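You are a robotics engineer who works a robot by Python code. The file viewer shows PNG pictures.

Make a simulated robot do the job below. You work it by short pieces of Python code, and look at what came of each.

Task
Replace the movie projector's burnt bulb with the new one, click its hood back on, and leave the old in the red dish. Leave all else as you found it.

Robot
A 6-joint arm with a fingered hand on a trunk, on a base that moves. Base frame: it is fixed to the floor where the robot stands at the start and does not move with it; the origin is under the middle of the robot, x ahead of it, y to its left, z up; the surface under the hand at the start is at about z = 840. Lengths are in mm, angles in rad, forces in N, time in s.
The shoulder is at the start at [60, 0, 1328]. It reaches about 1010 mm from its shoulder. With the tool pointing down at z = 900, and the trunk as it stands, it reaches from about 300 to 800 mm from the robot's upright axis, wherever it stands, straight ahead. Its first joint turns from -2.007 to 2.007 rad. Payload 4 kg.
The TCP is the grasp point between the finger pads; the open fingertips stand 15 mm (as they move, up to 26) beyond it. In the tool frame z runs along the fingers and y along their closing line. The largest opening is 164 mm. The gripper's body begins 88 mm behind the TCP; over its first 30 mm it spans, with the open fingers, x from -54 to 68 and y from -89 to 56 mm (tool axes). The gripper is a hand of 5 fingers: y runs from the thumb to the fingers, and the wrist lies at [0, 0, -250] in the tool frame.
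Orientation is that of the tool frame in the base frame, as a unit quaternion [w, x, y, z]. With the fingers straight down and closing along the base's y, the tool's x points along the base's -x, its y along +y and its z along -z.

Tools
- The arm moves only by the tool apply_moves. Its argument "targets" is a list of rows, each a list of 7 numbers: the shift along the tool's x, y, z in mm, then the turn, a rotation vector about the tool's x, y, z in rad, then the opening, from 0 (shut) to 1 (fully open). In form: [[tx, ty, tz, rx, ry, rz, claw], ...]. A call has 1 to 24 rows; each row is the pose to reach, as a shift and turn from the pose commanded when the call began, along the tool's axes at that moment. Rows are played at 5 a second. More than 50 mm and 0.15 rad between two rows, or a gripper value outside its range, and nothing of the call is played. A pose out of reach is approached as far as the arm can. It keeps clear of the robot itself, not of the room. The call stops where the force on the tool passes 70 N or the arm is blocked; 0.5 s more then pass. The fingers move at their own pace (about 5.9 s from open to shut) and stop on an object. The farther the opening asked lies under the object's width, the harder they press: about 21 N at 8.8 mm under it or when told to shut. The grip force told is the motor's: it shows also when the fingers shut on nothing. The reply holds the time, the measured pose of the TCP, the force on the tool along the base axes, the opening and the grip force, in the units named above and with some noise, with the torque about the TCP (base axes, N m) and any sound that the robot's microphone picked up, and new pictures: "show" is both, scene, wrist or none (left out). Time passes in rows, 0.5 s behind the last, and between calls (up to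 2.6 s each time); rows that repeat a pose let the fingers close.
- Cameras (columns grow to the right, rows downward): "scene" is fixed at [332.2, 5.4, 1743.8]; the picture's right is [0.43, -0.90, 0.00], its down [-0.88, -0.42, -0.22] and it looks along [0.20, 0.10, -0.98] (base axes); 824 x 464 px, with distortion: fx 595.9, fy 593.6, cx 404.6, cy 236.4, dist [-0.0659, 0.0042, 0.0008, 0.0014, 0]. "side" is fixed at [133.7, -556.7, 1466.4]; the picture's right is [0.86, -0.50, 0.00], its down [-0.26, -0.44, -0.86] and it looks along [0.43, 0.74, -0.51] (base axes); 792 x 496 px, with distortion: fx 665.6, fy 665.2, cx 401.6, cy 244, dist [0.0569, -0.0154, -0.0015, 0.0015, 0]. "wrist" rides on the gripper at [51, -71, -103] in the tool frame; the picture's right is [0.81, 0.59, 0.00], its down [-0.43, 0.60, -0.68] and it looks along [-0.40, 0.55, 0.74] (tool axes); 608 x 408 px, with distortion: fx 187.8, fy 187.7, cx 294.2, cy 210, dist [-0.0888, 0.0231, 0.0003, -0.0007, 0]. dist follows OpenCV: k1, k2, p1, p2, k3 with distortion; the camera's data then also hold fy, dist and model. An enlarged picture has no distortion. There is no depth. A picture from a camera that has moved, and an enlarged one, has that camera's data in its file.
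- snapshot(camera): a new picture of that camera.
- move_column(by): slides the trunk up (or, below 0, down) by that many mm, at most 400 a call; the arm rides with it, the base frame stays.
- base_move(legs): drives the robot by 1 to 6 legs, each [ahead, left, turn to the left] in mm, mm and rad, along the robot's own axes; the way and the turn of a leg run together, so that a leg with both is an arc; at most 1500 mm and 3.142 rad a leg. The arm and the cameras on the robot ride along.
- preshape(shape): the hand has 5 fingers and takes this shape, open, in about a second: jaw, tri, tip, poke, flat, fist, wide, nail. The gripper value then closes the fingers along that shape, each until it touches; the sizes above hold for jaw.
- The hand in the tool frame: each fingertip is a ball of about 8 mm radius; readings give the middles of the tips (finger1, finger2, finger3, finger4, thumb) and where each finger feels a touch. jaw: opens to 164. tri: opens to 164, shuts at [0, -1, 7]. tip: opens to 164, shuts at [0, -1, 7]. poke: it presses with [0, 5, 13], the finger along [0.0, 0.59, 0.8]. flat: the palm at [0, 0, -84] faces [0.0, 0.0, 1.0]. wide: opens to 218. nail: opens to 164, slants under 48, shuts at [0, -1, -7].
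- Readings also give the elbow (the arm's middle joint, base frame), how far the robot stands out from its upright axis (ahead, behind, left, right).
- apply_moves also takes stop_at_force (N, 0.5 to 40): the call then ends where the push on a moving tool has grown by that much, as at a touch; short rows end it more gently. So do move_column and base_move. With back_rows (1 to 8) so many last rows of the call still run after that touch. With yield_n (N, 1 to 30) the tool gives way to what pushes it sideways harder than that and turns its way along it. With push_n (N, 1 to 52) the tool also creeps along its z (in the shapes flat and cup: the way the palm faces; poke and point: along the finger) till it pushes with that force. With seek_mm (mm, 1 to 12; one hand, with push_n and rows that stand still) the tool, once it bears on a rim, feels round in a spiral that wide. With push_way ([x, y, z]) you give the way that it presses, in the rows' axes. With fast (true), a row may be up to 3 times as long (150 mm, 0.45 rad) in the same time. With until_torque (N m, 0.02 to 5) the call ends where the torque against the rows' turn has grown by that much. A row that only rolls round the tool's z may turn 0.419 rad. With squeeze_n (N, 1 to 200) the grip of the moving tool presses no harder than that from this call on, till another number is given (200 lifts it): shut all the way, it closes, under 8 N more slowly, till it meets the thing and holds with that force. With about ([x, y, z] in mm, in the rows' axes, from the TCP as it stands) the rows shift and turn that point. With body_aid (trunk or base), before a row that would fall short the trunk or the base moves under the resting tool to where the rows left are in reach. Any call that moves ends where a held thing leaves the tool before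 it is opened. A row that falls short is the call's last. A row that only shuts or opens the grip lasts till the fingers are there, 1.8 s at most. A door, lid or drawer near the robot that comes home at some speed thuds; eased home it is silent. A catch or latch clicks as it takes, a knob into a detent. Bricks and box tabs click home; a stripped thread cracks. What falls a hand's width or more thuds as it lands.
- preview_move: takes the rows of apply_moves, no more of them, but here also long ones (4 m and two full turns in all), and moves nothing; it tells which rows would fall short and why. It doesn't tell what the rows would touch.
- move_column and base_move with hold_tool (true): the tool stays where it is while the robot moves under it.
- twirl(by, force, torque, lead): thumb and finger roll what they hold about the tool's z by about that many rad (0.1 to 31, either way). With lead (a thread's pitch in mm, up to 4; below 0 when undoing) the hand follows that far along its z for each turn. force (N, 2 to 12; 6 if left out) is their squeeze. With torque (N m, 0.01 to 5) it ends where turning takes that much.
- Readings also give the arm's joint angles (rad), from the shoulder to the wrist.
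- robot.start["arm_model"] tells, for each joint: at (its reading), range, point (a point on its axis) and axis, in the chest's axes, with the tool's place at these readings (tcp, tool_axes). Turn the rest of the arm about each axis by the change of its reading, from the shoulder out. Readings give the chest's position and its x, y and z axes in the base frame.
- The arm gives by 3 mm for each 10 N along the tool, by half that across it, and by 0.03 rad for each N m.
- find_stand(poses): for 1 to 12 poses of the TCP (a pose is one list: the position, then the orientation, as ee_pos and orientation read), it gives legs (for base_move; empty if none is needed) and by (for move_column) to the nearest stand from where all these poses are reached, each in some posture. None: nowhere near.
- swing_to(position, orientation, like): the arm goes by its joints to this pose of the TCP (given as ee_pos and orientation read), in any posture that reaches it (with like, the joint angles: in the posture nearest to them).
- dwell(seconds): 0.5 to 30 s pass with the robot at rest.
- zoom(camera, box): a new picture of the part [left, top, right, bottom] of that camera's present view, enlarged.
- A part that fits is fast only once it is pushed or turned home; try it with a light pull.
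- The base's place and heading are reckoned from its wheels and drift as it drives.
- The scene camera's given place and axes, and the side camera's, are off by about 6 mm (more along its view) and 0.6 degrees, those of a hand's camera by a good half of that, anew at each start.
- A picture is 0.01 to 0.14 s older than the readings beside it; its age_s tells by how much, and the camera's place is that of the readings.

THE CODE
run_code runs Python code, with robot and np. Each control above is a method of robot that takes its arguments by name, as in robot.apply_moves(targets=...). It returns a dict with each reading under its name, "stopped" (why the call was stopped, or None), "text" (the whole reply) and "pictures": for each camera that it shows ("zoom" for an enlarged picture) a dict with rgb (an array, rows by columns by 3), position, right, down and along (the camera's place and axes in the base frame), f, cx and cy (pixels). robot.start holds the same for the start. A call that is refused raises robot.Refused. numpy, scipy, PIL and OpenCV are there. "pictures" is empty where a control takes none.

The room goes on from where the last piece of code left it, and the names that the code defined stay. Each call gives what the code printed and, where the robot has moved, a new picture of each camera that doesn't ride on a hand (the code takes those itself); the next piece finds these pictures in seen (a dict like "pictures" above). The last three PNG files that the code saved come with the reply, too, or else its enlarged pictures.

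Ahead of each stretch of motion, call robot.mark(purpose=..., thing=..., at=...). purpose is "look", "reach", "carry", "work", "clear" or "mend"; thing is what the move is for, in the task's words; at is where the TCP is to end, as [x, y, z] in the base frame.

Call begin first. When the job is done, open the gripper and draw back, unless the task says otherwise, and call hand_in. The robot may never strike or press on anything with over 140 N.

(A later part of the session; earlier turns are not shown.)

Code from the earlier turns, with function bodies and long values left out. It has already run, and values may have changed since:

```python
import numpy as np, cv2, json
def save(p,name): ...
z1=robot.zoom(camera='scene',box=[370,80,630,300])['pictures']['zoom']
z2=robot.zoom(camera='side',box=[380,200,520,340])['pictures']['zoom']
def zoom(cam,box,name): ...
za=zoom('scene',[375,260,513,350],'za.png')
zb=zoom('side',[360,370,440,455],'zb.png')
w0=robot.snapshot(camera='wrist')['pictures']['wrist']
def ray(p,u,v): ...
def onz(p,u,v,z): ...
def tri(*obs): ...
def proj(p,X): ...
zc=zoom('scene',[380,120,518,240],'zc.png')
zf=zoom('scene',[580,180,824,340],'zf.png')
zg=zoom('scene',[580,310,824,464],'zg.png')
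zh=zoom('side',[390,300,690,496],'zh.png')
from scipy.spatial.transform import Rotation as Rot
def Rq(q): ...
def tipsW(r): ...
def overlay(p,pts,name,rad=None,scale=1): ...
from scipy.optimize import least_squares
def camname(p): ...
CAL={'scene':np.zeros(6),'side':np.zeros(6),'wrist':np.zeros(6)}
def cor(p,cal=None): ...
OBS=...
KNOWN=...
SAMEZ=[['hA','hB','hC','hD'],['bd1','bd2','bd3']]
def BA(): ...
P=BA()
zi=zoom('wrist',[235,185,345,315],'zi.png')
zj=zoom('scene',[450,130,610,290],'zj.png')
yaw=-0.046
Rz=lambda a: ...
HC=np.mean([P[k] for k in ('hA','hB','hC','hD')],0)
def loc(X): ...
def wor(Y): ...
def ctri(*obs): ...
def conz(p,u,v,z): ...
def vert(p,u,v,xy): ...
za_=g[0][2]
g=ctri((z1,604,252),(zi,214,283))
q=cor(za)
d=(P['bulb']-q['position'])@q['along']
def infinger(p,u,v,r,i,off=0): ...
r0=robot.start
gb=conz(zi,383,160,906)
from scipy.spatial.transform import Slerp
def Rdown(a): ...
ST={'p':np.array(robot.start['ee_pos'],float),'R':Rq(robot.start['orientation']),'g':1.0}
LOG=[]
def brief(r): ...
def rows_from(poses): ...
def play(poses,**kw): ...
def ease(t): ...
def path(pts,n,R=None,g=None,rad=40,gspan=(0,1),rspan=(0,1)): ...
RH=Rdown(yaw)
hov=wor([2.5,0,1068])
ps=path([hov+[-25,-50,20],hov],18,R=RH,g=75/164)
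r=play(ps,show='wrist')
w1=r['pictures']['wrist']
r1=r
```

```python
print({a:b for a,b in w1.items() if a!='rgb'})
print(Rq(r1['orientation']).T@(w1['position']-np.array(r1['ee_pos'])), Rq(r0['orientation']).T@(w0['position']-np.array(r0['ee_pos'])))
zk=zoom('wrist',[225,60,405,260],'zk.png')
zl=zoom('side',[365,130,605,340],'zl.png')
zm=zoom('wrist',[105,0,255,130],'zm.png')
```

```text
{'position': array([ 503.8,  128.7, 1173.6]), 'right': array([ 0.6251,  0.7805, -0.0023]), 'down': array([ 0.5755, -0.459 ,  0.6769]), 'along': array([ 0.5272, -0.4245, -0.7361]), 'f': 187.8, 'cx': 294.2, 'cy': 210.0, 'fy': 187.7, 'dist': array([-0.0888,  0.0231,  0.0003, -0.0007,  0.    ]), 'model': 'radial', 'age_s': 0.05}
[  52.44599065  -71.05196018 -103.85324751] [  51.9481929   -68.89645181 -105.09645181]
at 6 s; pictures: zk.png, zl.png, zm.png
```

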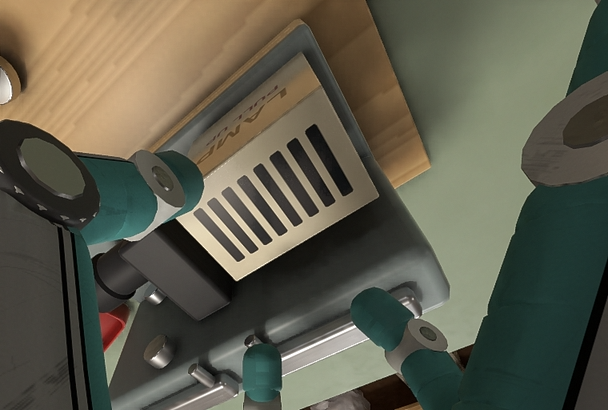

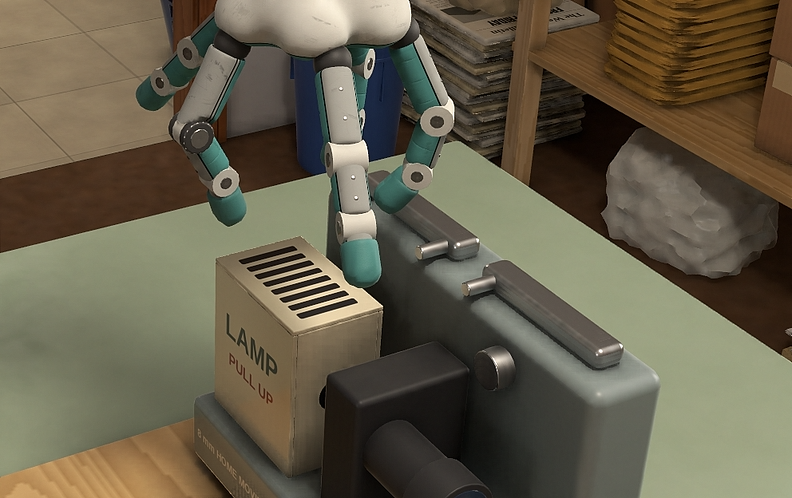

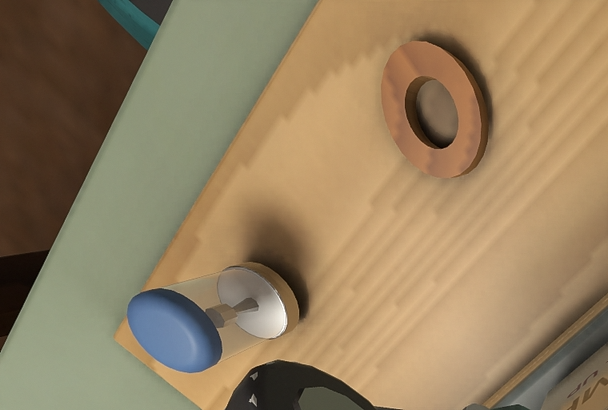

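```python
OBS['hA']+=[(zk,379,196),(zl,301,237)]
OBS['hB']+=[(zk,320,83),(zl,216,259)]
OBS['hC']+=[(zl,296,332)]
OBS['hD']+=[(zk,236,281),(zl,383,305)]
OBS['ring']+=[(zm,430,113)]
OBS['bulb']+=[(zm,168,332)]
OBS['bd2']+=[(zm,113,337)]
OBS['bd4']=[(zk,430,167),(z1,234,82)]
T1=tipsW(r1)
KNOWN+=[(zl,229,207,T1[4],1.2),(zl,390,197,T1[2],1.2),(zl,362,268,T1[3],1.2),(zl,151,96,T1[0],1.2),(zk,262,360,T1[2],1.2),(zk,373,309,T1[1],1.2)]
P=BA()
HC=np.mean([P[k] for k in ('hA','hB','hC','hD')],0); print(HC)
e=(P['hA']+P['hB']-P['hC']-P['hD']); print('yaw',-np.arctan2(e[0],e[1])); e=(P['bd1']+P['bd4']-P['bd2']-P['bd3']); print('yaw',-np.arctan2(e[0],e[1]))
print('th',[infinger(zl,*uv,r1,4,o) for uv,o in [((231,44),0),((198,137),13),((226,183),10),((229,207),0)]])
print('f3',[infinger(zl,*uv,r1,2,o) for uv,o in [((403,35),0),((437,121),11),((418,177),10),((390,197),0)]])
for nm,obs in [('spindle end',[(zl,420,253),(zc,569,127),(zk,251,340)]),('arm corner',[(zl,461,245),(zc,620,88)]),('gate',[(zl,353,399),(zc,592,403)]),('gate2',[(zl,441,342),(zc,604,195),(zk,229,300)]),('wall top near right',[(zl,607,400),(zj,596,188)])]:
    g=ctri(*obs);print(nm,g,loc(g[0]))
print('tips',[loc(t) for t in T1])
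overlay(cor(zl),list(T1)+[wor([54,y,z]) for y in np.linspace(-190,52,12) for z in (906,1030)],'o1.png')
overlay(cor(zk),list(T1)+[wor([54,y,z]) for y in np.linspace(-190,52,12) for z in (906,1030)]+[P[k] for k in P],'o2.png',scale=2)
overlay(cor(z1),[wor([54,y,z]) for y in np.linspace(-190,52,12) for z in (906,1030)]+[P[k] for k in P],'o3.png')
```

```text
cost 35.24988201507713 130
scene [-1.2318  2.6    -3.4522 -0.0003 -0.0044  0.0024]
side [ 2.4114  2.4847  1.2517  0.0023  0.0026 -0.0025]
wrist [-1.9325  3.1762  7.1028  0.0075  0.0007 -0.0008]
hA [ 603.7  119.8 1002.6] [0.7 0.7 0.8]
hB [ 546.6  122.9 1002.5] [0.6 0.7 0.8]
hC [ 542.6   33.8 1002.3] [0.6 0.7 0.7]
hD [ 599.4   31.2 1002.6] [0.6 0.6 0.8]
ring [440.3  63.2 867.4] [0.7 0.8 1. ]
bulb [427.9 -57.6 937.1] [0.5 0.6 0.8]
bd1 [397.  178.8 852.9] [0.9 1.4 1.2]
bd3 [ 678.6 -161.4  853. ] [0.9 0.8 1.2]
bd2 [ 381.7 -146.9  853. ] [0.8 1.1 1.2]
tc [372.7 462.4 839.6] [1.7 2.8 2.4]
bd4 [693.9 165.3 852.6] [4.2 1.5 8.5]
[ 573.07623966   76.94859956 1002.50932411]
yaw -0.046029937338119095
yaw -0.047016999814184175
th [(np.float64(47.7), np.float64(-87.9)), (np.float64(73.9), np.float64(-47.8)), (np.float64(55.5), np.float64(-15.9)), (np.float64(47.6), np.float64(4.9))]
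f3 [(np.float64(47.3), np.float64(-86.0)), (np.float64(67.9), np.float64(-44.0)), (np.float64(60.5), np.float64(-10.4)), (np.float64(46.6), np.float64(7.8))]
spindle end (array([ 618.9,   26.7, 1033.1]), [0.0, 0.9, 0.8]) [  48.1  -48.1 1033.1]
arm corner (array([ 636.9,   15.9, 1038. ]), [1.0, 1.0]) [  66.6  -58.  1038. ]
gate (array([545.8, -19.5, 990.1]), [1.0, 1.0]) [-22.8 -97.6 990.1]
gate2 (array([620.3,   6.2, 985. ]), [1.9, 0.7, 1.2]) [ 50.4 -68.5 985. ]
wall top near right (array([ 627.1, -115.9, 1019.9]), [1.5, 1.5]) [  62.8 -190.2 1019.9]
tips [array([ -37.5,  109.1, 1080.6]), array([  36.6,   22.6, 1064.2]), array([  37. ,  -30.7, 1064.2]), array([ -37.3, -117.7, 1081.4]), array([ -45.7,   -5.4, 1063.4])]
at 6 s; pictures: o1.png, o2.png, o3.png
```

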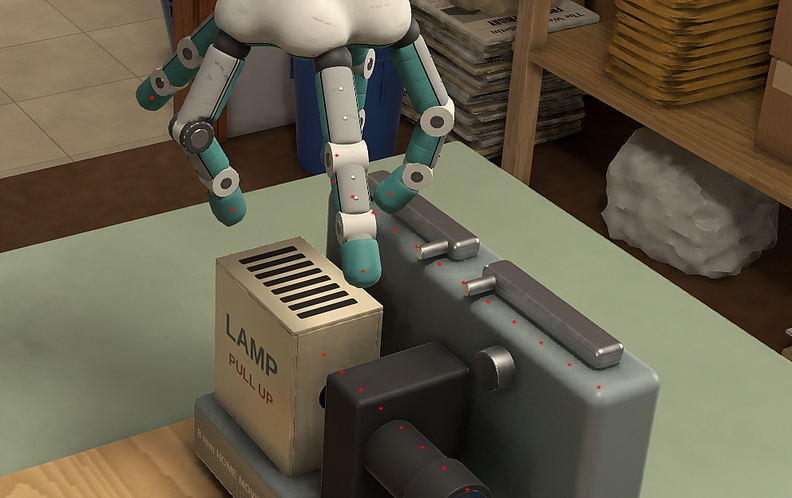

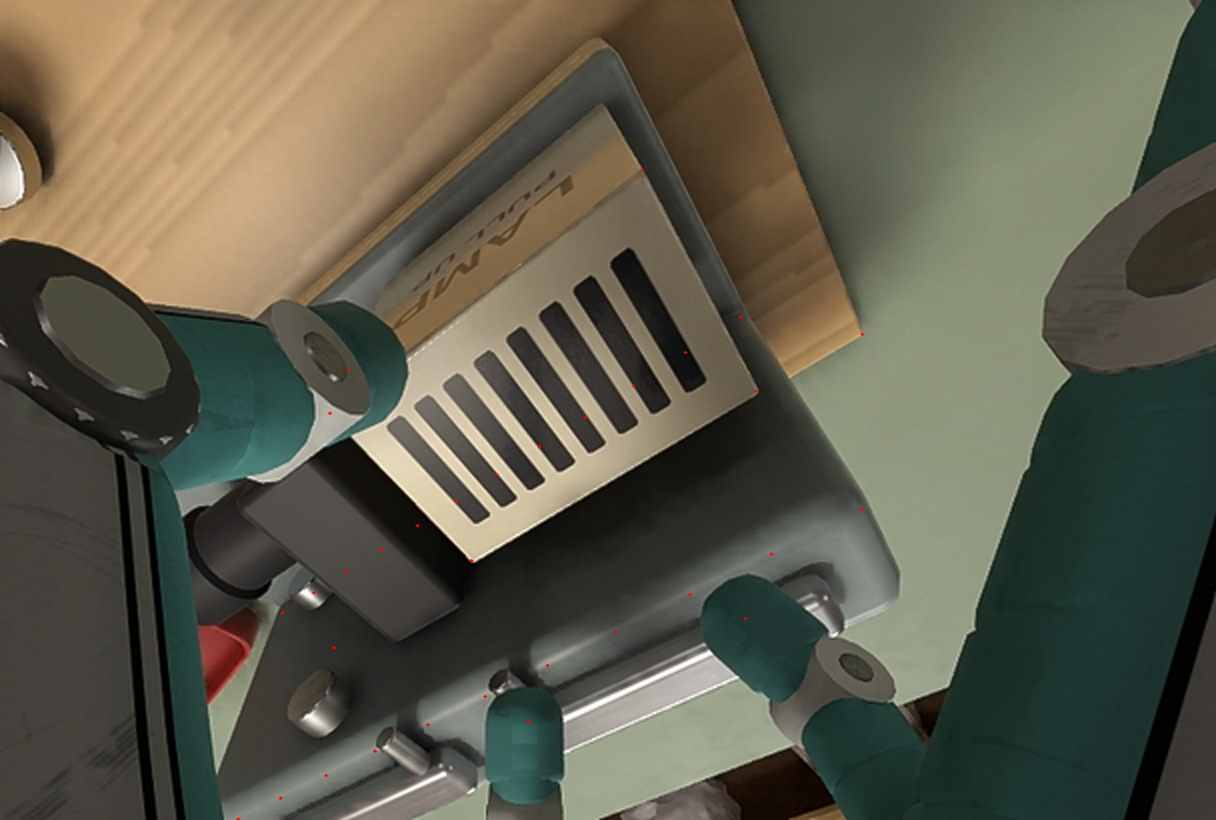

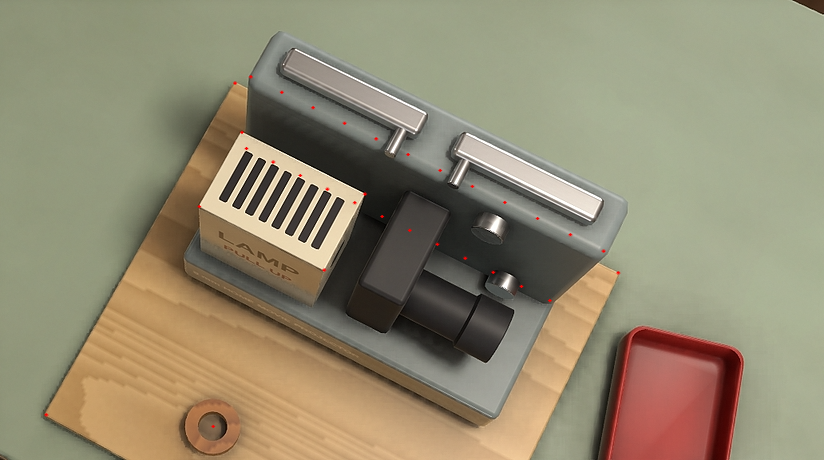

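```python
from scipy.optimize import fsolve
LK=np.array([46.8,34.4,22.9]);B0=np.array([46.6,-87.5])
def fchain(r,z=6.5):
    def fk(q):
        a=np.array([q[0],q[0]-q[1],q[0]-q[1]*1.66])
        return np.vstack([B0,B0+np.cumsum(LK[:,None]*np.c_[np.sin(a),np.cos(a)],0)])
    s=least_squares(lambda q:fk(q)[-1]-[r,z],[.4,.6],bounds=([-1,0],[2,2]))
    return fk(s.x)
ANG=np.radians([-18,54,126,198,270])
def handpts(p,R,rs,zs=None):
    out=[]
    for i,(a,r) in enumerate(zip(ANG,rs)):
        c=fchain(r,-11 if r>110 else 6.5)
        for k,rad in enumerate((10.5,9.5,8.5)):
            for t in np.linspace(0,1,8):
                q=c[k]*(1-t)+c[k+1]*t
                out.append(np.r_[p+R@[q[0]*np.cos(a),q[0]*np.sin(a),q[1]],rad,i])
    return np.array(out)
BOX={'wall':([54,-192,900],[96,53,1027]),'arm':([62,-58,1026],[82,38,1040]),'spindle':([47,-53,1028],[64,-43,1038]),'gate':([-25,-99,900],[54,-68,988])}
def clear(p,R,rs):
    H=handpts(p,R,rs);L=(H[:,:3]-[HC[0],HC[1],0])@Rz(yaw);o={}
    for k,(a,b) in BOX.items():
        d=np.maximum(np.array(a)-L,L-np.array(b));d=np.linalg.norm(np.maximum(d,0),axis=1)+np.minimum(d.max(1),0)-H[:,3];o[k]=round(float(d.min()),1)
    return o
def Rtilt(th): return Rz(yaw)@Rot.from_euler('y',-th).as_matrix()@Rdown(0)
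for r_ in (22,30,40,46,55,65,75,90): print(r_,fchain(r_).round(1).tolist())
for th in (0,5,10,15,20):
    R=Rtilt(np.radians(th))
    for r_ in (42,50,58,66,74):
        o=[]
        for x in (36.5,39.5):
            p=wor([x,0,993])-R@[0,.809*r_,6.5]
            o.append(clear(p,R,[119,r_,r_,119,r_]))
        print(th,r_,loc(p),o[0],o[1]['wall'])
zn=zoom('side',[460,135,540,235],'zn.png')
overlay(cor(zn),handpts(np.array(r1['ee_pos']),Rq(r1['orientation']),[119,46,46,119,46])[48:72:1,:3][[0,7,15,23]],'o1.png',9)
zo=zoom('side',[470,200,610,400],'zo.png')
overlay(cor(zo),[wor([x,-191,z]) for x in (54,96) for z in np.linspace(903,1027,9)],'zo.png')
```

```text
22 [[46.6, -87.5], [52.3, -41.1], [38.2, -9.7], [22.0, 6.5]]
30 [[46.6, -87.5], [58.1, -42.1], [45.9, -10.0], [30.0, 6.5]]
40 [[46.6, -87.5], [64.1, -44.1], [54.8, -11.0], [40.0, 6.5]]
46 [[46.6, -87.5], [67.0, -45.4], [59.8, -11.8], [46.0, 6.5]]
55 [[46.6, -87.5], [70.6, -47.3], [66.8, -13.1], [55.0, 6.5]]
65 [[46.6, -87.5], [73.4, -49.1], [73.7, -14.7], [65.0, 6.5]]
75 [[46.6, -87.5], [74.7, -50.0], [79.4, -16.0], [75.0, 6.5]]
90 [[46.6, -87.5], [70.7, -47.4], [83.6, -15.5], [90.0, 6.5]]
0 42 [  5.5   0.  999.5] {'wall': -6.7, 'arm': -2.6, 'spindle': -3.9, 'gate': 19.9} -9.7
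0 50 [ -1.    0.  999.5] {'wall': -4.5, 'arm': 1.3, 'spindle': -5.9, 'gate': 22.6} -7.5
0 58 [ -7.4   0.  999.5] {'wall': -1.7, 'arm': 5.5, 'spindle': -8.1, 'gate': 25.3} -4.7
0 66 [-13.9   0.  999.5] {'wall': 1.3, 'arm': 9.6, 'spindle': -5.4, 'gate': 21.1} -1.7
0 74 [-20.4   0.  999.5] {'wall': 4.0, 'arm': 13.0, 'spindle': -1.5, 'gate': 16.5} 1.0
5 42 [  5.1   0.  996.5] {'wall': -3.9, 'arm': 2.1, 'spindle': -3.5, 'gate': 15.6} -6.9
5 50 [ -1.4   0.  995.9] {'wall': -1.5, 'arm': 5.9, 'spindle': -5.9, 'gate': 18.6} -4.5
5 58 [ -7.8  -0.  995.4] {'wall': 0.9, 'arm': 9.3, 'spindle': -5.3, 'gate': 22.7} -2.1
5 66 [-14.3  -0.  994.8] {'wall': 3.2, 'arm': 12.3, 'spindle': -2.3, 'gate': 21.1} 0.2
5 74 [-20.7   0.  994.3] {'wall': 6.0, 'arm': 15.5, 'spindle': 1.2, 'gate': 16.5} 3.0
10 42 [  4.9   0.  993.5] {'wall': -1.0, 'arm': 6.7, 'spindle': -3.2, 'gate': 12.0} -4.0
10 50 [ -1.5  -0.  992.4] {'wall': 0.9, 'arm': 9.5, 'spindle': -3.9, 'gate': 15.4} -2.1
10 58 [ -7.8   0.  991.3] {'wall': 2.8, 'arm': 12.0, 'spindle': -2.3, 'gate': 19.9} -0.2
10 66 [-14.2   0.  990.1] {'wall': 5.1, 'arm': 14.8, 'spindle': 0.5, 'gate': 21.1} 2.1
10 74 [-20.6   0.  989. ] {'wall': 8.0, 'arm': 17.9, 'spindle': 4.0, 'gate': 16.5} 5.0
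15 42 [  5.    0.  990.5] {'wall': 1.2, 'arm': 10.0, 'spindle': -1.5, 'gate': 8.8} -1.8
15 50 [ -1.3   0.  988.8] {'wall': 2.7, 'arm': 12.1, 'spindle': -1.1, 'gate': 12.7} -0.3
15 58 [ -7.5   0.  987.1] {'wall': 4.7, 'arm': 14.5, 'spindle': 0.5, 'gate': 17.6} 1.7
15 66 [-13.8   0.  985.5] {'wall': 7.1, 'arm': 17.1, 'spindle': 3.2, 'gate': 21.1} 4.1
15 74 [-20.    0.  983.8] {'wall': 9.0, 'arm': 19.9, 'spindle': 6.7, 'gate': 16.5} 6.0
20 42 [  5.3   0.  987.5] {'wall': 3.0, 'arm': 12.6, 'spindle': 1.3, 'gate': 6.1} 0.0
20 50 [ -0.7   0.  985.3] {'wall': 4.6, 'arm': 14.6, 'spindle': 1.6, 'gate': 10.7} 1.6
20 58 [ -6.8   0.  983.1] {'wall': 6.6, 'arm': 16.7, 'spindle': 3.1, 'gate': 16.1} 3.6
20 66 [-12.9   0.  980.8] {'wall': 9.0, 'arm': 19.1, 'spindle': 5.9, 'gate': 21.1} 6.0
20 74 [-19.    0.  978.6] {'wall': 9.0, 'arm': 21.8, 'spindle': 9.0, 'gate': 16.5} 6.0
at 6 s; pictures: zn.png, o1.png, zo.png
```

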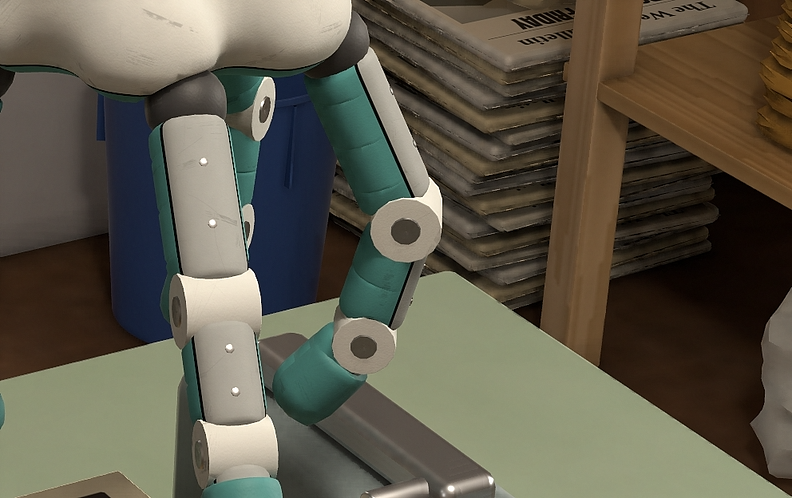

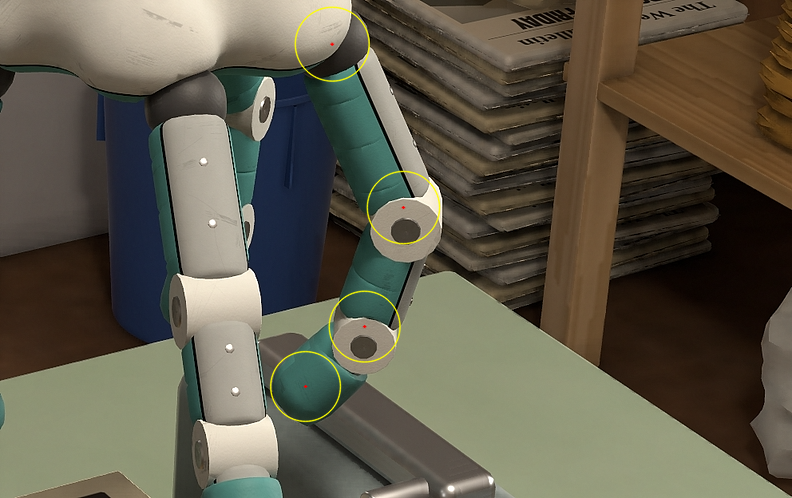

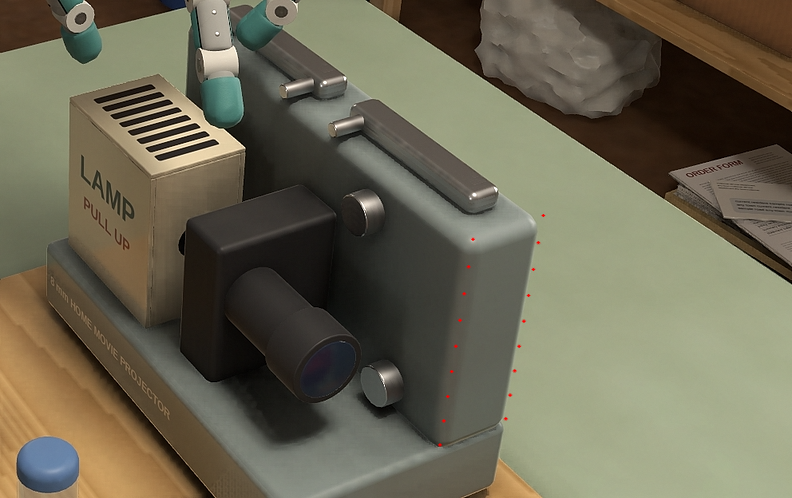

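```python
def camM(p): return np.array([p['right'],p['down'],p['along']]).T
R1=Rq(r1['orientation']); C0=R1.T@(w1['position']-np.array(r1['ee_pos'])); M0=R1.T@camM(w1)
def campose(w):
    R=Rot.from_matrix(camM(w)@M0.T).as_matrix(); return w['position']-R@C0,R
ST['p']=np.array(r1['ee_pos'],float)
def Rt(a,th): return Rz(yaw)@Rot.from_euler('y',-np.radians(th)).as_matrix()@Rdown(np.radians(a))
RG=Rt(108,15)
def tipsAt(p,R,r): return np.array([p+R@[r*np.cos(a),r*np.sin(a),6.5] for a in ANG])
t=tipsAt(np.zeros(3),RG,55.2); PG=wor([19.5,0,991])-(t[2]+t[4])/2
print(PG,loc(PG),[loc(x) for x in tipsAt(PG,RG,55.2)[[1,2,4]]],[loc(x) for x in tipsAt(PG,RG,60)[[1,2,4]]])
BOX['hood']=([-28.5,-44.5,900],[28.5,44.5,1002.5])
print(clear(PG,RG,[119,60,60,119,60]))
ps=path([PG+[0,0,32]],20,R=RG,g=104/164,gspan=(.5,1))
p0=ST['p'].copy()
ps=[(p0+(PG+[0,0,32]-p0)*ease(np.clip(((k+1)/20-.3)/.7,0,1)),R,g) for k,(p,R,g) in enumerate(ps)]
cl=[]
for p,R,g in ps:
    r_=g*82+8; cl.append(min(clear(p,R,[119,r_,r_,119,r_]).values()))
print(cl)
pv=robot.preview_move(targets=rows_from(ps+[(PG,RG,.6),(PG+[0,0,115],RG,.6),(PG+[-30,200,115],RG,.6),(PG+[-30,200,-65],RG,.6)]));print(pv['text'])
if min(cl)>6 and 'every row is in reach' in pv['text']:
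    robot.mark(purpose='reach',thing="projector's hood",at=[float(v) for v in PG])
    r=play(ps,show='wrist'); brief(r); r2=r; w2=r['pictures']['wrist']
    print(ST['p'],campose(w2)[0],Rot.from_matrix(campose(w2)[1]@RG.T).as_rotvec())
    zp=zoom('wrist',[200,90,420,290],'zp.png'); zq=zoom('side',[365,160,545,320],'zq.png')
    pts=[P[k] for k in ('hA','hB','hC','hD')]+list(tipsW(r))
    overlay(cor(zp),pts,'zp.png',scale=2);overlay(cor(zq),pts,'zq.png')
```

```text
[574.4159874   76.88692766 992.86365039] [  1.3  -0.  992.9] [array([-40.1,  32.4, 975. ]), array([ 19.5,  52.5, 991. ]), array([ 19.5, -52.5, 991. ])] [array([-43.9,  35.3, 974. ]), array([ 20.9,  57.1, 991.4]), array([ 20.9, -57.1, 991.4])]
{'wall': 6.8, 'arm': 2.1, 'spindle': 25.0, 'gate': 2.9, 'hood': 4.1}
[21.7, 22.3, 23.3, 24.0, 23.4, 23.0, 22.5, 21.3, 19.6, 18.0, 16.1, 15.2, 15.8, 15.2, 12.1, 7.4, 5.1, 5.0, 6.1, 7.3]
every row is in reach
fingertips at the last pose, as now bent (base frame): [[446.0, 212.0, 913.0], [512.0, 306.0, 912.0], [562.0, 320.0, 925.0], [657.0, 272.0, 969.0], [558.0, 234.0, 925.0]]
at 6 s; pictures: scene, side
```

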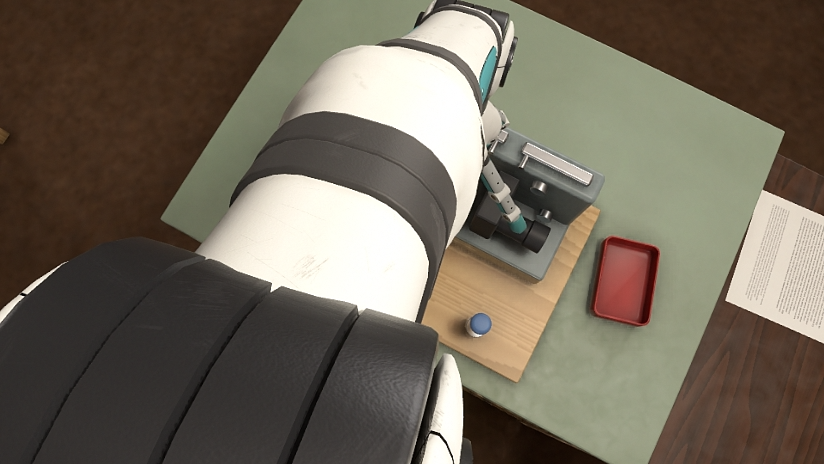

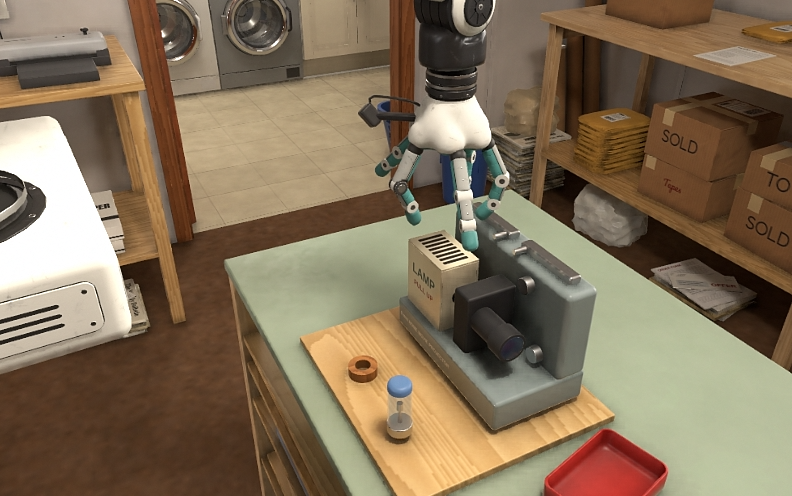

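```python
RG=Rt(108,18)
t=tipsAt(np.zeros(3),RG,55.2); PG=wor([19.5,0,991.5])-(t[2]+t[4])/2
print(PG,loc(PG),[loc(x) for x in tipsAt(PG,RG,55.2)[[1,2,4]]])
print(clear(PG,RG,[119,60,60,119,60]))
ps=path([PG+[0,0,32]],20,R=RG,g=104/164,gspan=(.35,.8))
p0=ST['p'].copy()
ps=[(p0+(PG+[0,0,32]-p0)*ease(np.clip(((k+1)/20-.25)/.75,0,1)),R,g) for k,(p,R,g) in enumerate(ps)]
cl=[]
for p,R,g in ps:
    r_=g*82+8; cl.append(min(clear(p,R,[119,r_,r_,119,r_]).values()))
print(cl)
pv=robot.preview_move(targets=rows_from(ps+[(PG,RG,.6),(PG+[0,0,115],RG,.6),(PG+[-30,200,115],RG,.6),(PG+[-30,200,-65],RG,.6)]));print(pv['text'])
if min(cl)>6 and 'every row is in reach' in pv['text']:
    robot.mark(purpose='reach',thing="projector's hood",at=[float(v) for v in PG])
    r=play(ps,show='wrist'); brief(r); r2=r; w2=r['pictures']['wrist']
    print(ST['p'],campose(w2)[0],Rot.from_matrix(campose(w2)[1]@RG.T).as_rotvec())
    zp=zoom('wrist',[180,80,440,300],'zp.png'); zq=zoom('side',[365,160,545,320],'zq.png')
    pts=[P[k] for k in ('hA','hB','hC','hD')]+list(tipsW(r))
    overlay(cor(zp),pts,'zp.png',scale=2);overlay(cor(zq),pts,'zq.png')
```

```text
[574.34341438  76.89026838 992.4107364 ] [  1.3  -0.  992.4] [array([-39.2,  32.4, 972.4]), array([ 19.5,  52.5, 991.5]), array([ 19.5, -52.5, 991.5])]
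{'wall': 9.8, 'arm': 4.2, 'spindle': 26.1, 'gate': 3.1, 'hood': 4.1}
[21.8, 22.3, 23.5, 24.2, 23.7, 23.0, 21.7, 19.2, 16.6, 14.0, 11.9, 10.9, 11.8, 12.3, 7.8, 4.6, 4.0, 4.7, 5.5, 5.9]
every row is in reach
fingertips at the last pose, as now bent (base frame): [[447.0, 212.0, 907.0], [513.0, 306.0, 910.0], [562.0, 320.0, 926.0], [654.0, 272.0, 974.0], [558.0, 234.0, 925.0]]
at 6 s; pictures: scene, side
```

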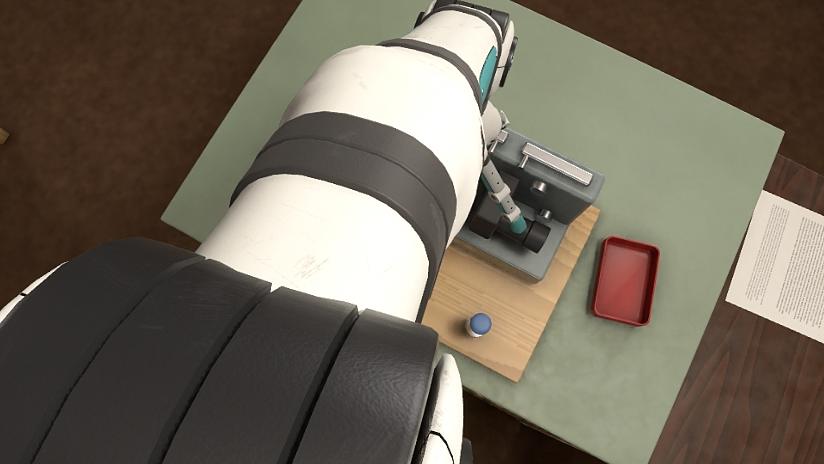

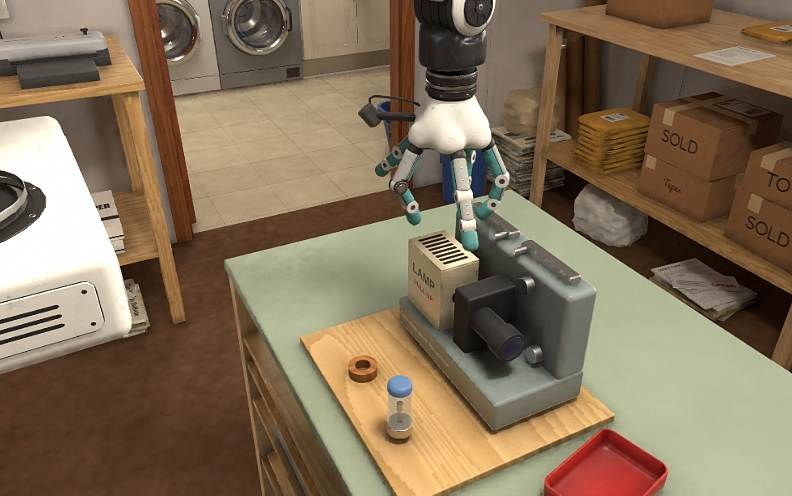

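```python
tg=PG+[0,0,42]
ps=path([tg],20,R=RG,g=104/164,gspan=(.35,.8))
p0=ST['p'].copy()
ps=[(p0+(tg-p0)*ease(np.clip(((k+1)/20-.2)/.8,0,1)),R,g) for k,(p,R,g) in enumerate(ps)]
cl=[]
for p,R,g in ps:
    r_=g*82+8; cl.append(min(clear(p,R,[119,r_,r_,119,r_]).values()))
print(cl)
if min(cl)>6:
    robot.mark(purpose='reach',thing="projector's hood",at=[float(v) for v in PG])
    r=play(ps,show='wrist'); brief(r); r2=r; w2=r['pictures']['wrist']
    print(ST['p'],campose(w2)[0],Rot.from_matrix(campose(w2)[1]@RG.T).as_rotvec())
    zp=zoom('wrist',[180,80,440,300],'zp.png'); zq=zoom('side',[365,160,545,320],'zq.png')
    pts=[P[k] for k in ('hA','hB','hC','hD')]+list(tipsW(r))
    overlay(cor(zp),pts,'zp.png',scale=2);overlay(cor(zq),pts,'zq.png')
```

```text
[21.8, 22.3, 23.5, 24.2, 23.3, 22.2, 20.8, 18.5, 16.3, 14.4, 12.9, 12.4, 13.2, 15.5, 14.1, 11.3, 10.0, 9.5, 9.4, 9.4]
time: 9.8
ee_pos: [572.5, 76.1, 1034.7]
orientation: [0.153, -0.131, 0.979, -0.03]
ft_force: [-1.0, -0.5, 0.8]
moment: [0.01, 0.02, 0.01]
finger_gap: 103.0
finger_force: 0.0
shape: tri
fingertips: [[113.3, -36.9, -11.0], [34.3, 47.7, 5.4], [-34.5, 48.6, 5.9], [-113.5, -36.9, -11.2], [-0.5, -60.3, 6.6]]
joint angles: [-0.182, 0.543, 0.0, 2.103, -0.38, 0.202, -1.292]
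elbow: [275.7, 41.7, 1608.4]
joints allow a turn about the tool's z of: [4.363, -1.745]
trunk travel left (down, up): [-856.0, 134.0]
robot x, y, heading: [1.7, 0.1, 0.001]
stands out: [694.0, 308.0, 308.0, 308.0]
chest position: [1.8, 2.0, 1327.6]
chest axes: [[1.0, 0.0, -0.0015], [0.0, 1.0, -0.0012], [0.0015, 0.0012, 1.0]]
[ 574.34341438   76.89026838 1034.4107364 ] [ 574.8290102    77.73136879 1035.16368699] [-0.00282263 -0.00053523 -0.00175171]
at 10 s; pictures: scene, side, zp.png, zq.png
```

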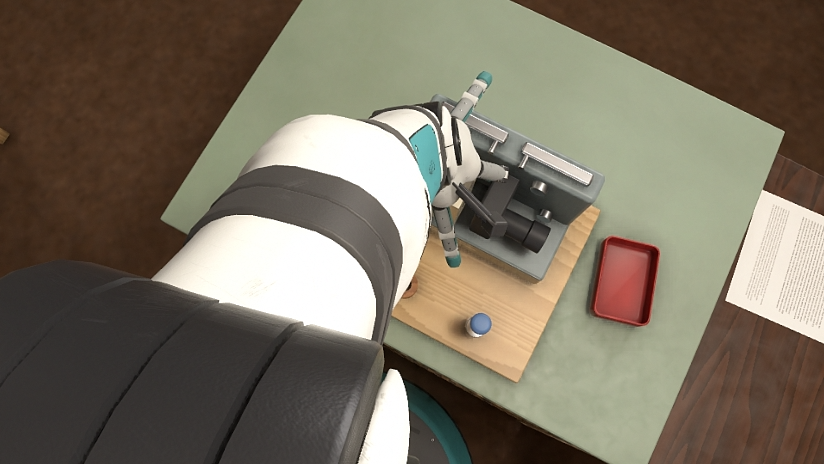

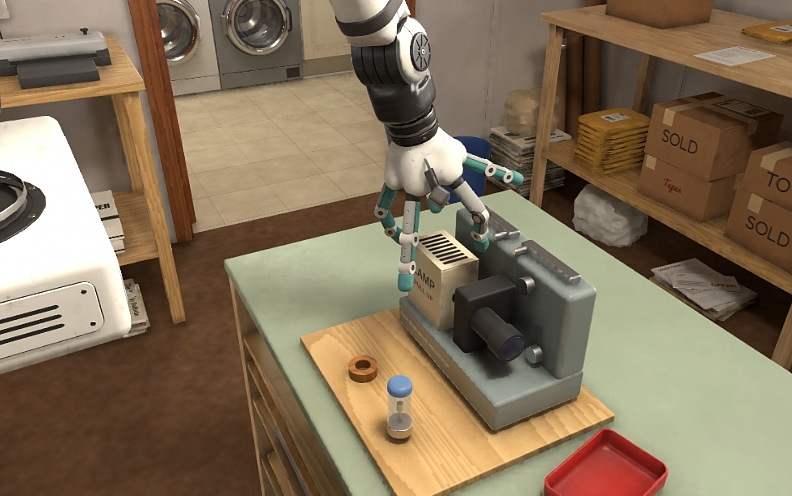

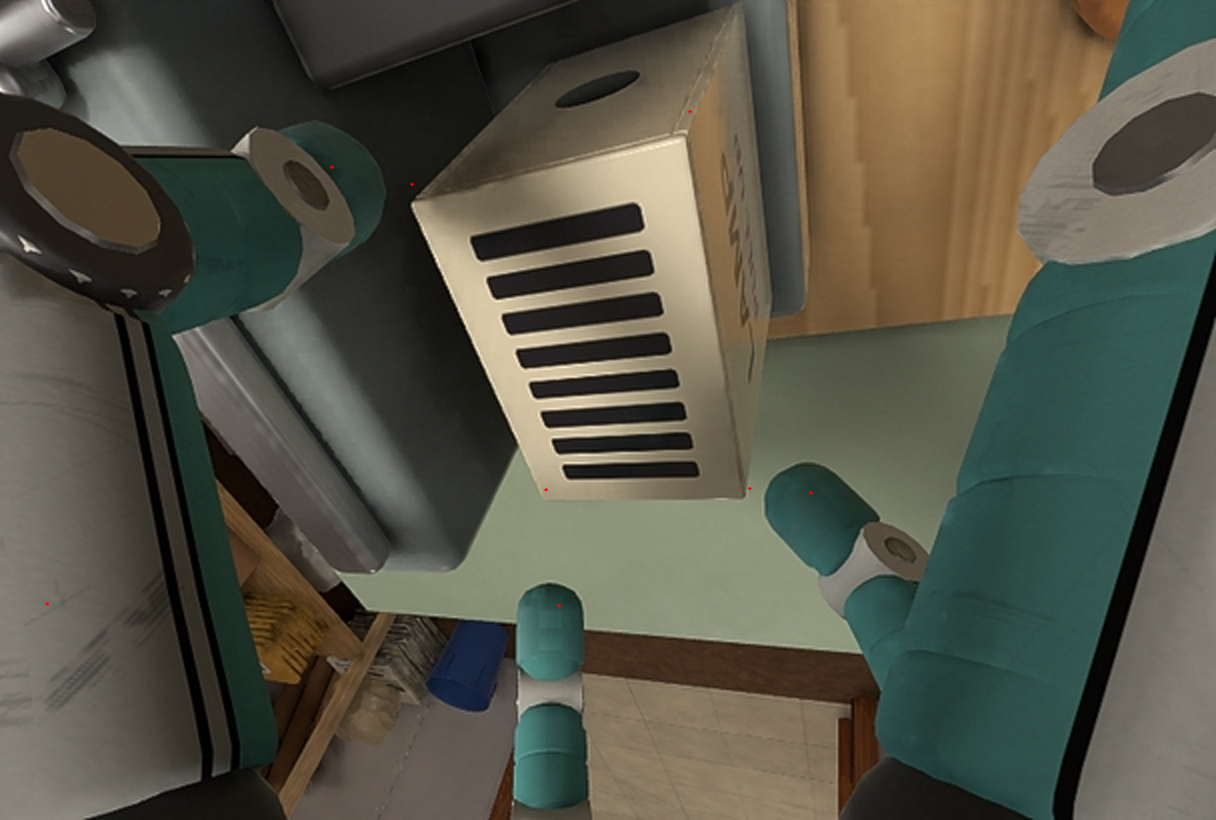

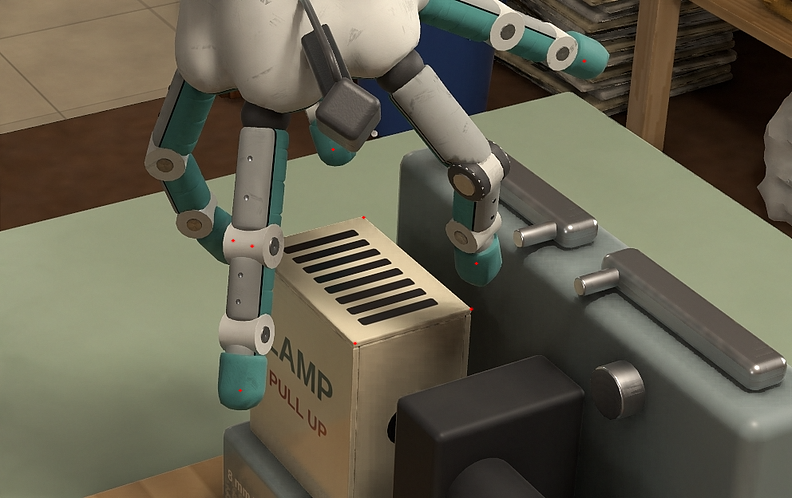

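```python
OBS['hA']+=[(zp,543/2,499/2)];OBS['hB']+=[(zp,746/2,498/2)];OBS['hC']+=[(zp,686/2,135/2)];OBS['hD']+=[(zp,411/2,203/2)]
zr=zoom('scene',[400,60,560,280],'zr.png')
print(robot.start['pictures']['wrist']['f'],zp['f'],zp['cx'],zp['cy'])
# (picture,u,v,reading,wrist picture,finger index,sigma mm)
KN=[(zg,123,339,r0,w0,1,1.5),(zg,226,73,r0,w0,2,1.5),(zg,510,110,r0,w0,3,1.5),(zh,186,432,r0,w0,0,1.5),(zh,91,168,r0,w0,1,1.5),(zh,592,462,r0,w0,4,1.5),(zh,643,206,r0,w0,3,1.5),(w0,294.7,260,r0,w0,2,1.5),
 (zl,229,207,r1,w1,4,1),(zl,390,197,r1,w1,2,1),(zl,362,268,r1,w1,3,1),(zl,151,96,r1,w1,0,1),(zk,262,360,r1,w1,2,1),(zk,373,309,r1,w1,1,1),
 (zp,550/2,613/2,r2,w2,2,.8),(zp,805/2,503/2,r2,w2,1,.8),(zq,242,388,r2,w2,0,1),(zq,478,265,r2,w2,4,1),(zq,588,60,r2,w2,3,1),(zq,336,147,r2,w2,2,1)]
READ=[(r0,w0),(r1,w1),(r2,w2)]
for k in CAL: CAL[k]=np.r_[CAL[k][:6],0]
def cor(p,cal=None):
    c=(cal or CAL)[camname(p)]
    M=camM(p)
    q=dict(p); q['position']=np.array(p['position'])+M@c[:3]
    M2=M@Rot.from_rotvec(c[3:6]).as_matrix()
    q['right'],q['down'],q['along']=M2.T
    q['f']=p['f']*(1+c[6]); q['fy']=p.get('fy',p['f'])*(1+c[6])
    return q
DC=np.zeros(6)
def handpose(w,dc=None):
    dc=DC if dc is None else dc
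    t,R=campose(w); return t+R@dc[:3],R@Rot.from_rotvec(dc[3:]).as_matrix()
def BA(fs=0.004,verbose=True):
    global DC
    names=list(OBS); X0=np.array([tri(*OBS[n])[0] for n in names])
    def unpack(x): return {'scene':x[:7],'side':x[7:14],'wrist':x[14:21]},x[21:27],dict(zip(names,x[27:].reshape(-1,3)))
    def res(x,lab=None):
        cal,dc,P=unpack(x); r=[]
        def add(v,l):
            r.extend(v)
            if lab is not None: lab.append((l,np.round(v,1)))
        for k,s in (('scene',1),('side',1),('wrist',.55)):
            add(np.r_[cal[k][:3]/(np.array([3.5,3.5,6])*s),cal[k][3:6]/(0.007*s),cal[k][6]/fs],k)
        for n in names:
            for p,u,v in OBS[n]:
                q=cor(p,cal); d=np.linalg.norm(P[n]-q['position'])
                s=np.hypot(1.0,(0.5 if camname(p)=='wrist' else .3)*p['f']/d)*(2.5 if n=='bulb' else 1)
                add((proj(q,P[n])-[u,v])/s,n+camname(p))
        for p,u,v,rr,w,i,s in KN:
            t,R=handpose(w,dc); X=t+R@np.array(rr['fingertips'][i])
            q=cor(p,cal); d=np.linalg.norm(X-q['position'])
            add((proj(q,X)-[u,v])/(s*p['f']/d),'tip%d'%i+camname(p))
        for rr,w in READ:
            t,R=handpose(w,dc); add(np.r_[(t-rr['ee_pos'])/1.,Rot.from_matrix(R@Rq(rr['orientation']).T).as_rotvec()/.002],'ee')
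        for g in SAMEZ:
            z=np.array([P[n][2] for n in g]); add((z-z.mean())/.3,'z')
        add([(P['tc'][2]-840)/3],'tz')
        return np.array(r)
    s=least_squares(res,np.r_[np.zeros(27),X0.ravel()],x_scale='jac')
    cal,DC,P=unpack(s.x); CAL.update(cal)
    sd=np.sqrt(np.diag(np.linalg.inv(s.jac.T@s.jac)))[27:].reshape(-1,3)
    print('cost',s.cost,len(s.fun),'DC',DC.round(4))
    for k in cal: print(k,cal[k].round(4))
    for n,e in zip(names,sd): print(n,P[n].round(1),e.round(1))
    lab=[];res(s.x,lab);print([(l,v.tolist()) for l,v in lab if np.abs(v).max()>1.8 or l=='ee'])
    return P
SAMEZ=[['hA','hB','hC','hD'],['bd1','bd2','bd3','bd4']]
P=BA(1e-5);P=BA(.02)
print(np.mean([P[k] for k in ('hA','hB','hC','hD')],0),handpose(w2)[0])
t,R=handpose(w2)
overlay(cor(zr),list(t+np.array(r2['fingertips'])@R.T),'zr.png',9)
```

```text
187.8 324.4 272.5 243.4
cost 46.16644870059415 172 DC [ 1.7149 -0.6418  0.1048  0.0012  0.0021  0.0006]
scene [-3.5041  2.5267 -5.0405  0.     -0.0037  0.0022  0.    ]
side [ 0.9565 -0.0811  2.4448 -0.0001  0.003  -0.0024 -0.    ]
wrist [-0.5889  1.0187  6.4068  0.0041 -0.0004  0.0008  0.    ]
hA [ 603.6  121.7 1002.1] [0.4 0.5 0.8]
hB [ 546.3  124.8 1002.1] [0.4 0.5 0.8]
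hC [ 542.4   35.7 1001.9] [0.4 0.4 0.8]
hD [ 599.4   33.  1002.2] [0.4 0.4 0.8]
ring [440.1  64.9 866.7] [0.5 0.6 1.1]
bulb [427.5 -55.9 936.6] [0.7 0.8 1.2]
bd1 [396.7 180.9 851.7] [0.7 1.1 1.2]
bd3 [ 679.1 -160.6  851.8] [0.9 0.7 1.3]
bd2 [ 381.  -145.5  851.7] [0.7 1.  1.2]
tc [372.2 464.6 838.8] [1.5 2.6 2.4]
bd4 [694.3 166.9 851.7] [1.  0.8 1.3]
[('wrist', [-0.3, 0.5, 1.9, 1.1, -0.1, 0.2, 0.0]), ('tip2wrist', [0.8, 2.1]), ('ee', [-0.8, 1.8, 1.5, 0.5, -1.1, -0.2]), ('ee', [-0.6, 1.7, -0.1, 1.1, 0.6, -0.3]), ('ee', [0.9, 0.6, -0.1, -0.3, -0.0, -0.1])]
cost 45.101688486553634 172 DC [ 1.7242 -0.6614  0.11    0.0012  0.0021  0.0006]
scene [-3.1936  2.4719 -7.181  -0.0001 -0.0041  0.002   0.0028]
side [ 1.1077  0.5026  6.8922  0.0004  0.0028 -0.0029 -0.0065]
wrist [-0.6607  0.9805  5.9507  0.004   0.      0.0009  0.0022]
hA [ 603.7  121.7 1002. ] [0.4 0.5 0.8]
hB [ 546.3  124.8 1001.9] [0.4 0.5 0.8]
hC [ 542.4   35.6 1001.8] [0.4 0.4 0.8]
hD [ 599.4   32.9 1002.1] [0.4 0.4 0.8]
ring [440.1  64.9 866.3] [0.6 0.6 1.1]
bulb [427.5 -55.9 936.3] [0.7 0.8 1.2]
bd1 [396.6 181.  851.4] [0.8 1.2 1.3]
bd3 [ 679.  -160.4  851.5] [0.9 0.8 1.3]
bd2 [ 381.2 -145.6  851.4] [1.  1.  1.3]
tc [371.8 464.5 838.8] [1.6 2.9 2.4]
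bd4 [694.3 167.  851.4] [1.  0.9 1.3]
[('tip2wrist', [0.8, 2.1]), ('ee', [-0.8, 1.8, 1.5, 0.5, -1.1, -0.1]), ('ee', [-0.6, 1.8, -0.1, 1.1, 0.6, -0.3]), ('ee', [0.9, 0.5, -0.1, -0.3, -0.0, -0.1])]
[ 572.95350636   78.78648318 1001.93422993] [ 573.44420695   76.63290429 1034.61781607]
at 10 s; pictures: zr.png
```

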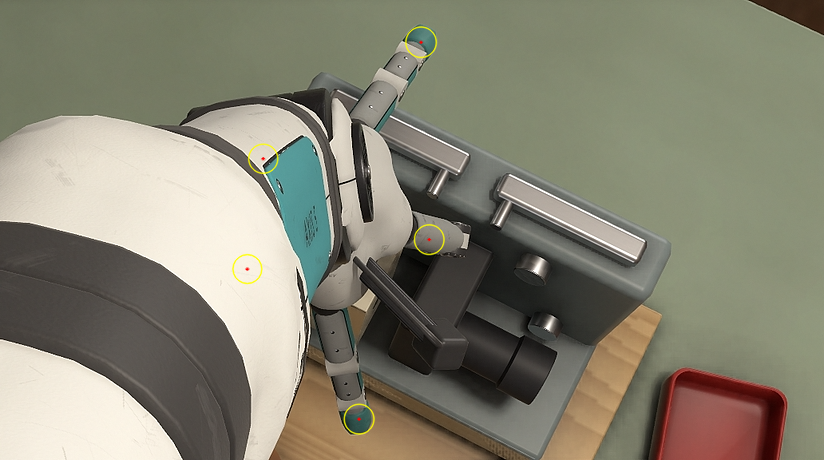

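```python
KN+=[(zr,423,42,r2,w2,3,1),(zr,359,418,r2,w2,0,1)]
P=BA(.002)
HC=np.mean([P[k] for k in ('hA','hB','hC','hD')],0)
t=tipsAt(np.zeros(3),RG,55.2); PG=wor([19.5,0,991])-(t[2]+t[4])/2
ST['p']=handpose(w2)[0]
def rep(r):
    brief(r)
    if 'wrist' in r['pictures']:
        t,R=handpose(r['pictures']['wrist']); print('cmd',ST['p'].round(1),'cam',t.round(1),Rot.from_matrix(R@ST['R'].T).as_rotvec().round(4))
        print('tips local',[loc(x).tolist() for x in t+np.array(r['fingertips'])@R.T])
robot.mark(purpose='reach',thing="projector's hood",at=[float(v) for v in PG])
r=play(path([PG],8),stop_at_force=5,show='wrist'); rep(r); r3=r; w3=r['pictures']['wrist']
zs=zoom('wrist',[180,120,440,320],'zs.png')
if not r['stopped']:
    r=play([(PG,RG,.5)]*3,squeeze_n=14,show='wrist'); rep(r); r4=r; w4=r['pictures']['wrist']
    zt=zoom('wrist',[180,120,440,320],'zt.png'); zu=zoom('side',[365,190,545,350],'zu.png')
```

```text
cost 46.96557562364092 176 DC [ 1.7256 -0.7466  0.1092  0.0012  0.0021  0.0007]
scene [-4.0086  2.6173 -5.4274  0.     -0.0031  0.0015  0.0003]
side [ 1.0165 -0.0474  2.8106 -0.0002  0.0028 -0.0026 -0.0009]
wrist [-0.5672  0.9843  6.3257  0.0041 -0.0004  0.0006  0.0003]
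hA [ 603.6  121.8 1002. ] [0.4 0.5 0.8]
hB [ 546.3  124.9 1001.9] [0.4 0.5 0.8]
hC [ 542.4   35.7 1001.8] [0.4 0.4 0.8]
hD [ 599.4   33.  1002.1] [0.4 0.4 0.8]
ring [440.   64.9 866.5] [0.5 0.6 1.1]
bulb [427.5 -56.  936.4] [0.7 0.8 1.2]
bd1 [396.6 180.8 851.6] [0.7 1.1 1.2]
bd3 [ 679.2 -160.6  851.6] [0.9 0.7 1.2]
bd2 [ 381.  -145.7  851.6] [0.8 1.  1.2]
tc [371.9 464.4 838.8] [1.5 2.6 2.4]
bd4 [694.2 167.  851.6] [1.  0.8 1.3]
[('wrist', [-0.3, 0.5, 1.9, 1.1, -0.1, 0.2, 0.2]), ('tip2wrist', [0.8, 2.1]), ('ee', [-0.8, 1.7, 1.5, 0.6, -1.1, -0.2]), ('ee', [-0.7, 1.8, -0.1, 1.1, 0.6, -0.4]), ('ee', [1.0, 0.5, -0.1, -0.2, -0.0, -0.1])]
time: 12.1
ee_pos: [575.8, 78.6, 991.6]
orientation: [0.152, -0.13, 0.979, -0.03]
ft_force: [0.2, 0.1, 0.8]
moment: [-0.01, 0.03, -0.07]
finger_gap: 103.0
finger_force: 0.1
shape: tri
fingertips: [[113.3, -36.9, -11.0], [34.3, 47.7, 5.4], [-34.5, 48.6, 5.9], [-113.5, -36.9, -11.2], [-0.5, -60.3, 6.6]]
joint angles: [-0.187, 0.656, 0.0, 2.07, -0.607, 0.133, -1.054]
elbow: [303.5, 45.5, 1586.1]
joints allow a turn about the tool's z of: [4.189, -1.92]
trunk travel left (down, up): [-856.0, 134.0]
robot x, y, heading: [1.7, 0.1, 0.001]
stands out: [696.0, 308.0, 308.0, 308.0]
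chest position: [1.9, 2.0, 1327.6]
chest axes: [[1.0, 0.0, -0.0016], [0.0, 1.0, -0.0012], [0.0016, 0.0012, 1.0]]
cmd [574.2  78.8 991.9] cam [574.5  79.3 991.5] [-0.0038  0.0028 -0.004 ]
tips local [[-93.8, -69.2, 972.7], [-41.7, 35.4, 971.7], [20.5, 57.4, 991.1], [111.7, 0.3, 1038.7], [21.5, -56.7, 991.3]]
time: 13.8
ee_pos: [577.5, 79.4, 991.6]
orientation: [0.155, -0.13, 0.979, -0.03]
ft_force: [3.2, -1.5, 1.5]
mean force: [-0.04, -0.71, 0.55]
moment: [-0.07, 0.03, -0.01]
finger_gap: 87.9
finger_force: 13.9
shape: tri
fingertips: [[98.6, -31.7, 0.4], [29.9, 39.2, 5.2], [-30.9, 43.6, 6.5], [-103.1, -33.7, -2.4], [0.7, -52.9, 5.9]]
touch: [-, [25.0, 38.7, 8.1], [-28.3, 37.7, 6.8], [-84.9, -28.7, -20.4], [-2.1, -48.4, 6.0]]
joint angles: [-0.187, 0.653, 0.0, 2.072, -0.613, 0.134, -1.049]
elbow: [300.4, 50.3, 1582.1]
joints allow a turn about the tool's z of: [4.189, -1.92]
trunk travel left (down, up): [-856.0, 134.0]
robot x, y, heading: [1.7, 0.1, 0.001]
stands out: [690.0, 308.0, 308.0, 308.0]
chest position: [2.1, 1.8, 1327.6]
chest axes: [[1.0, 0.0, -0.0017], [0.0, 1.0, -0.0011], [0.0017, 0.0011, 1.0]]
heard: pop
cmd [574.2  78.8 991.9] cam [576.5  79.4 992.5] [-0.0047 -0.0016 -0.0047]
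tips local [[-76.4, -59.6, 966.3], [-33.2, 28.9, 974.8], [21.0, 51.7, 991.0], [106.0, 0.2, 1028.4], [20.1, -49.9, 992.0]]
at 14 s; pictures: scene, side, zs.png, zt.png, zu.png
```

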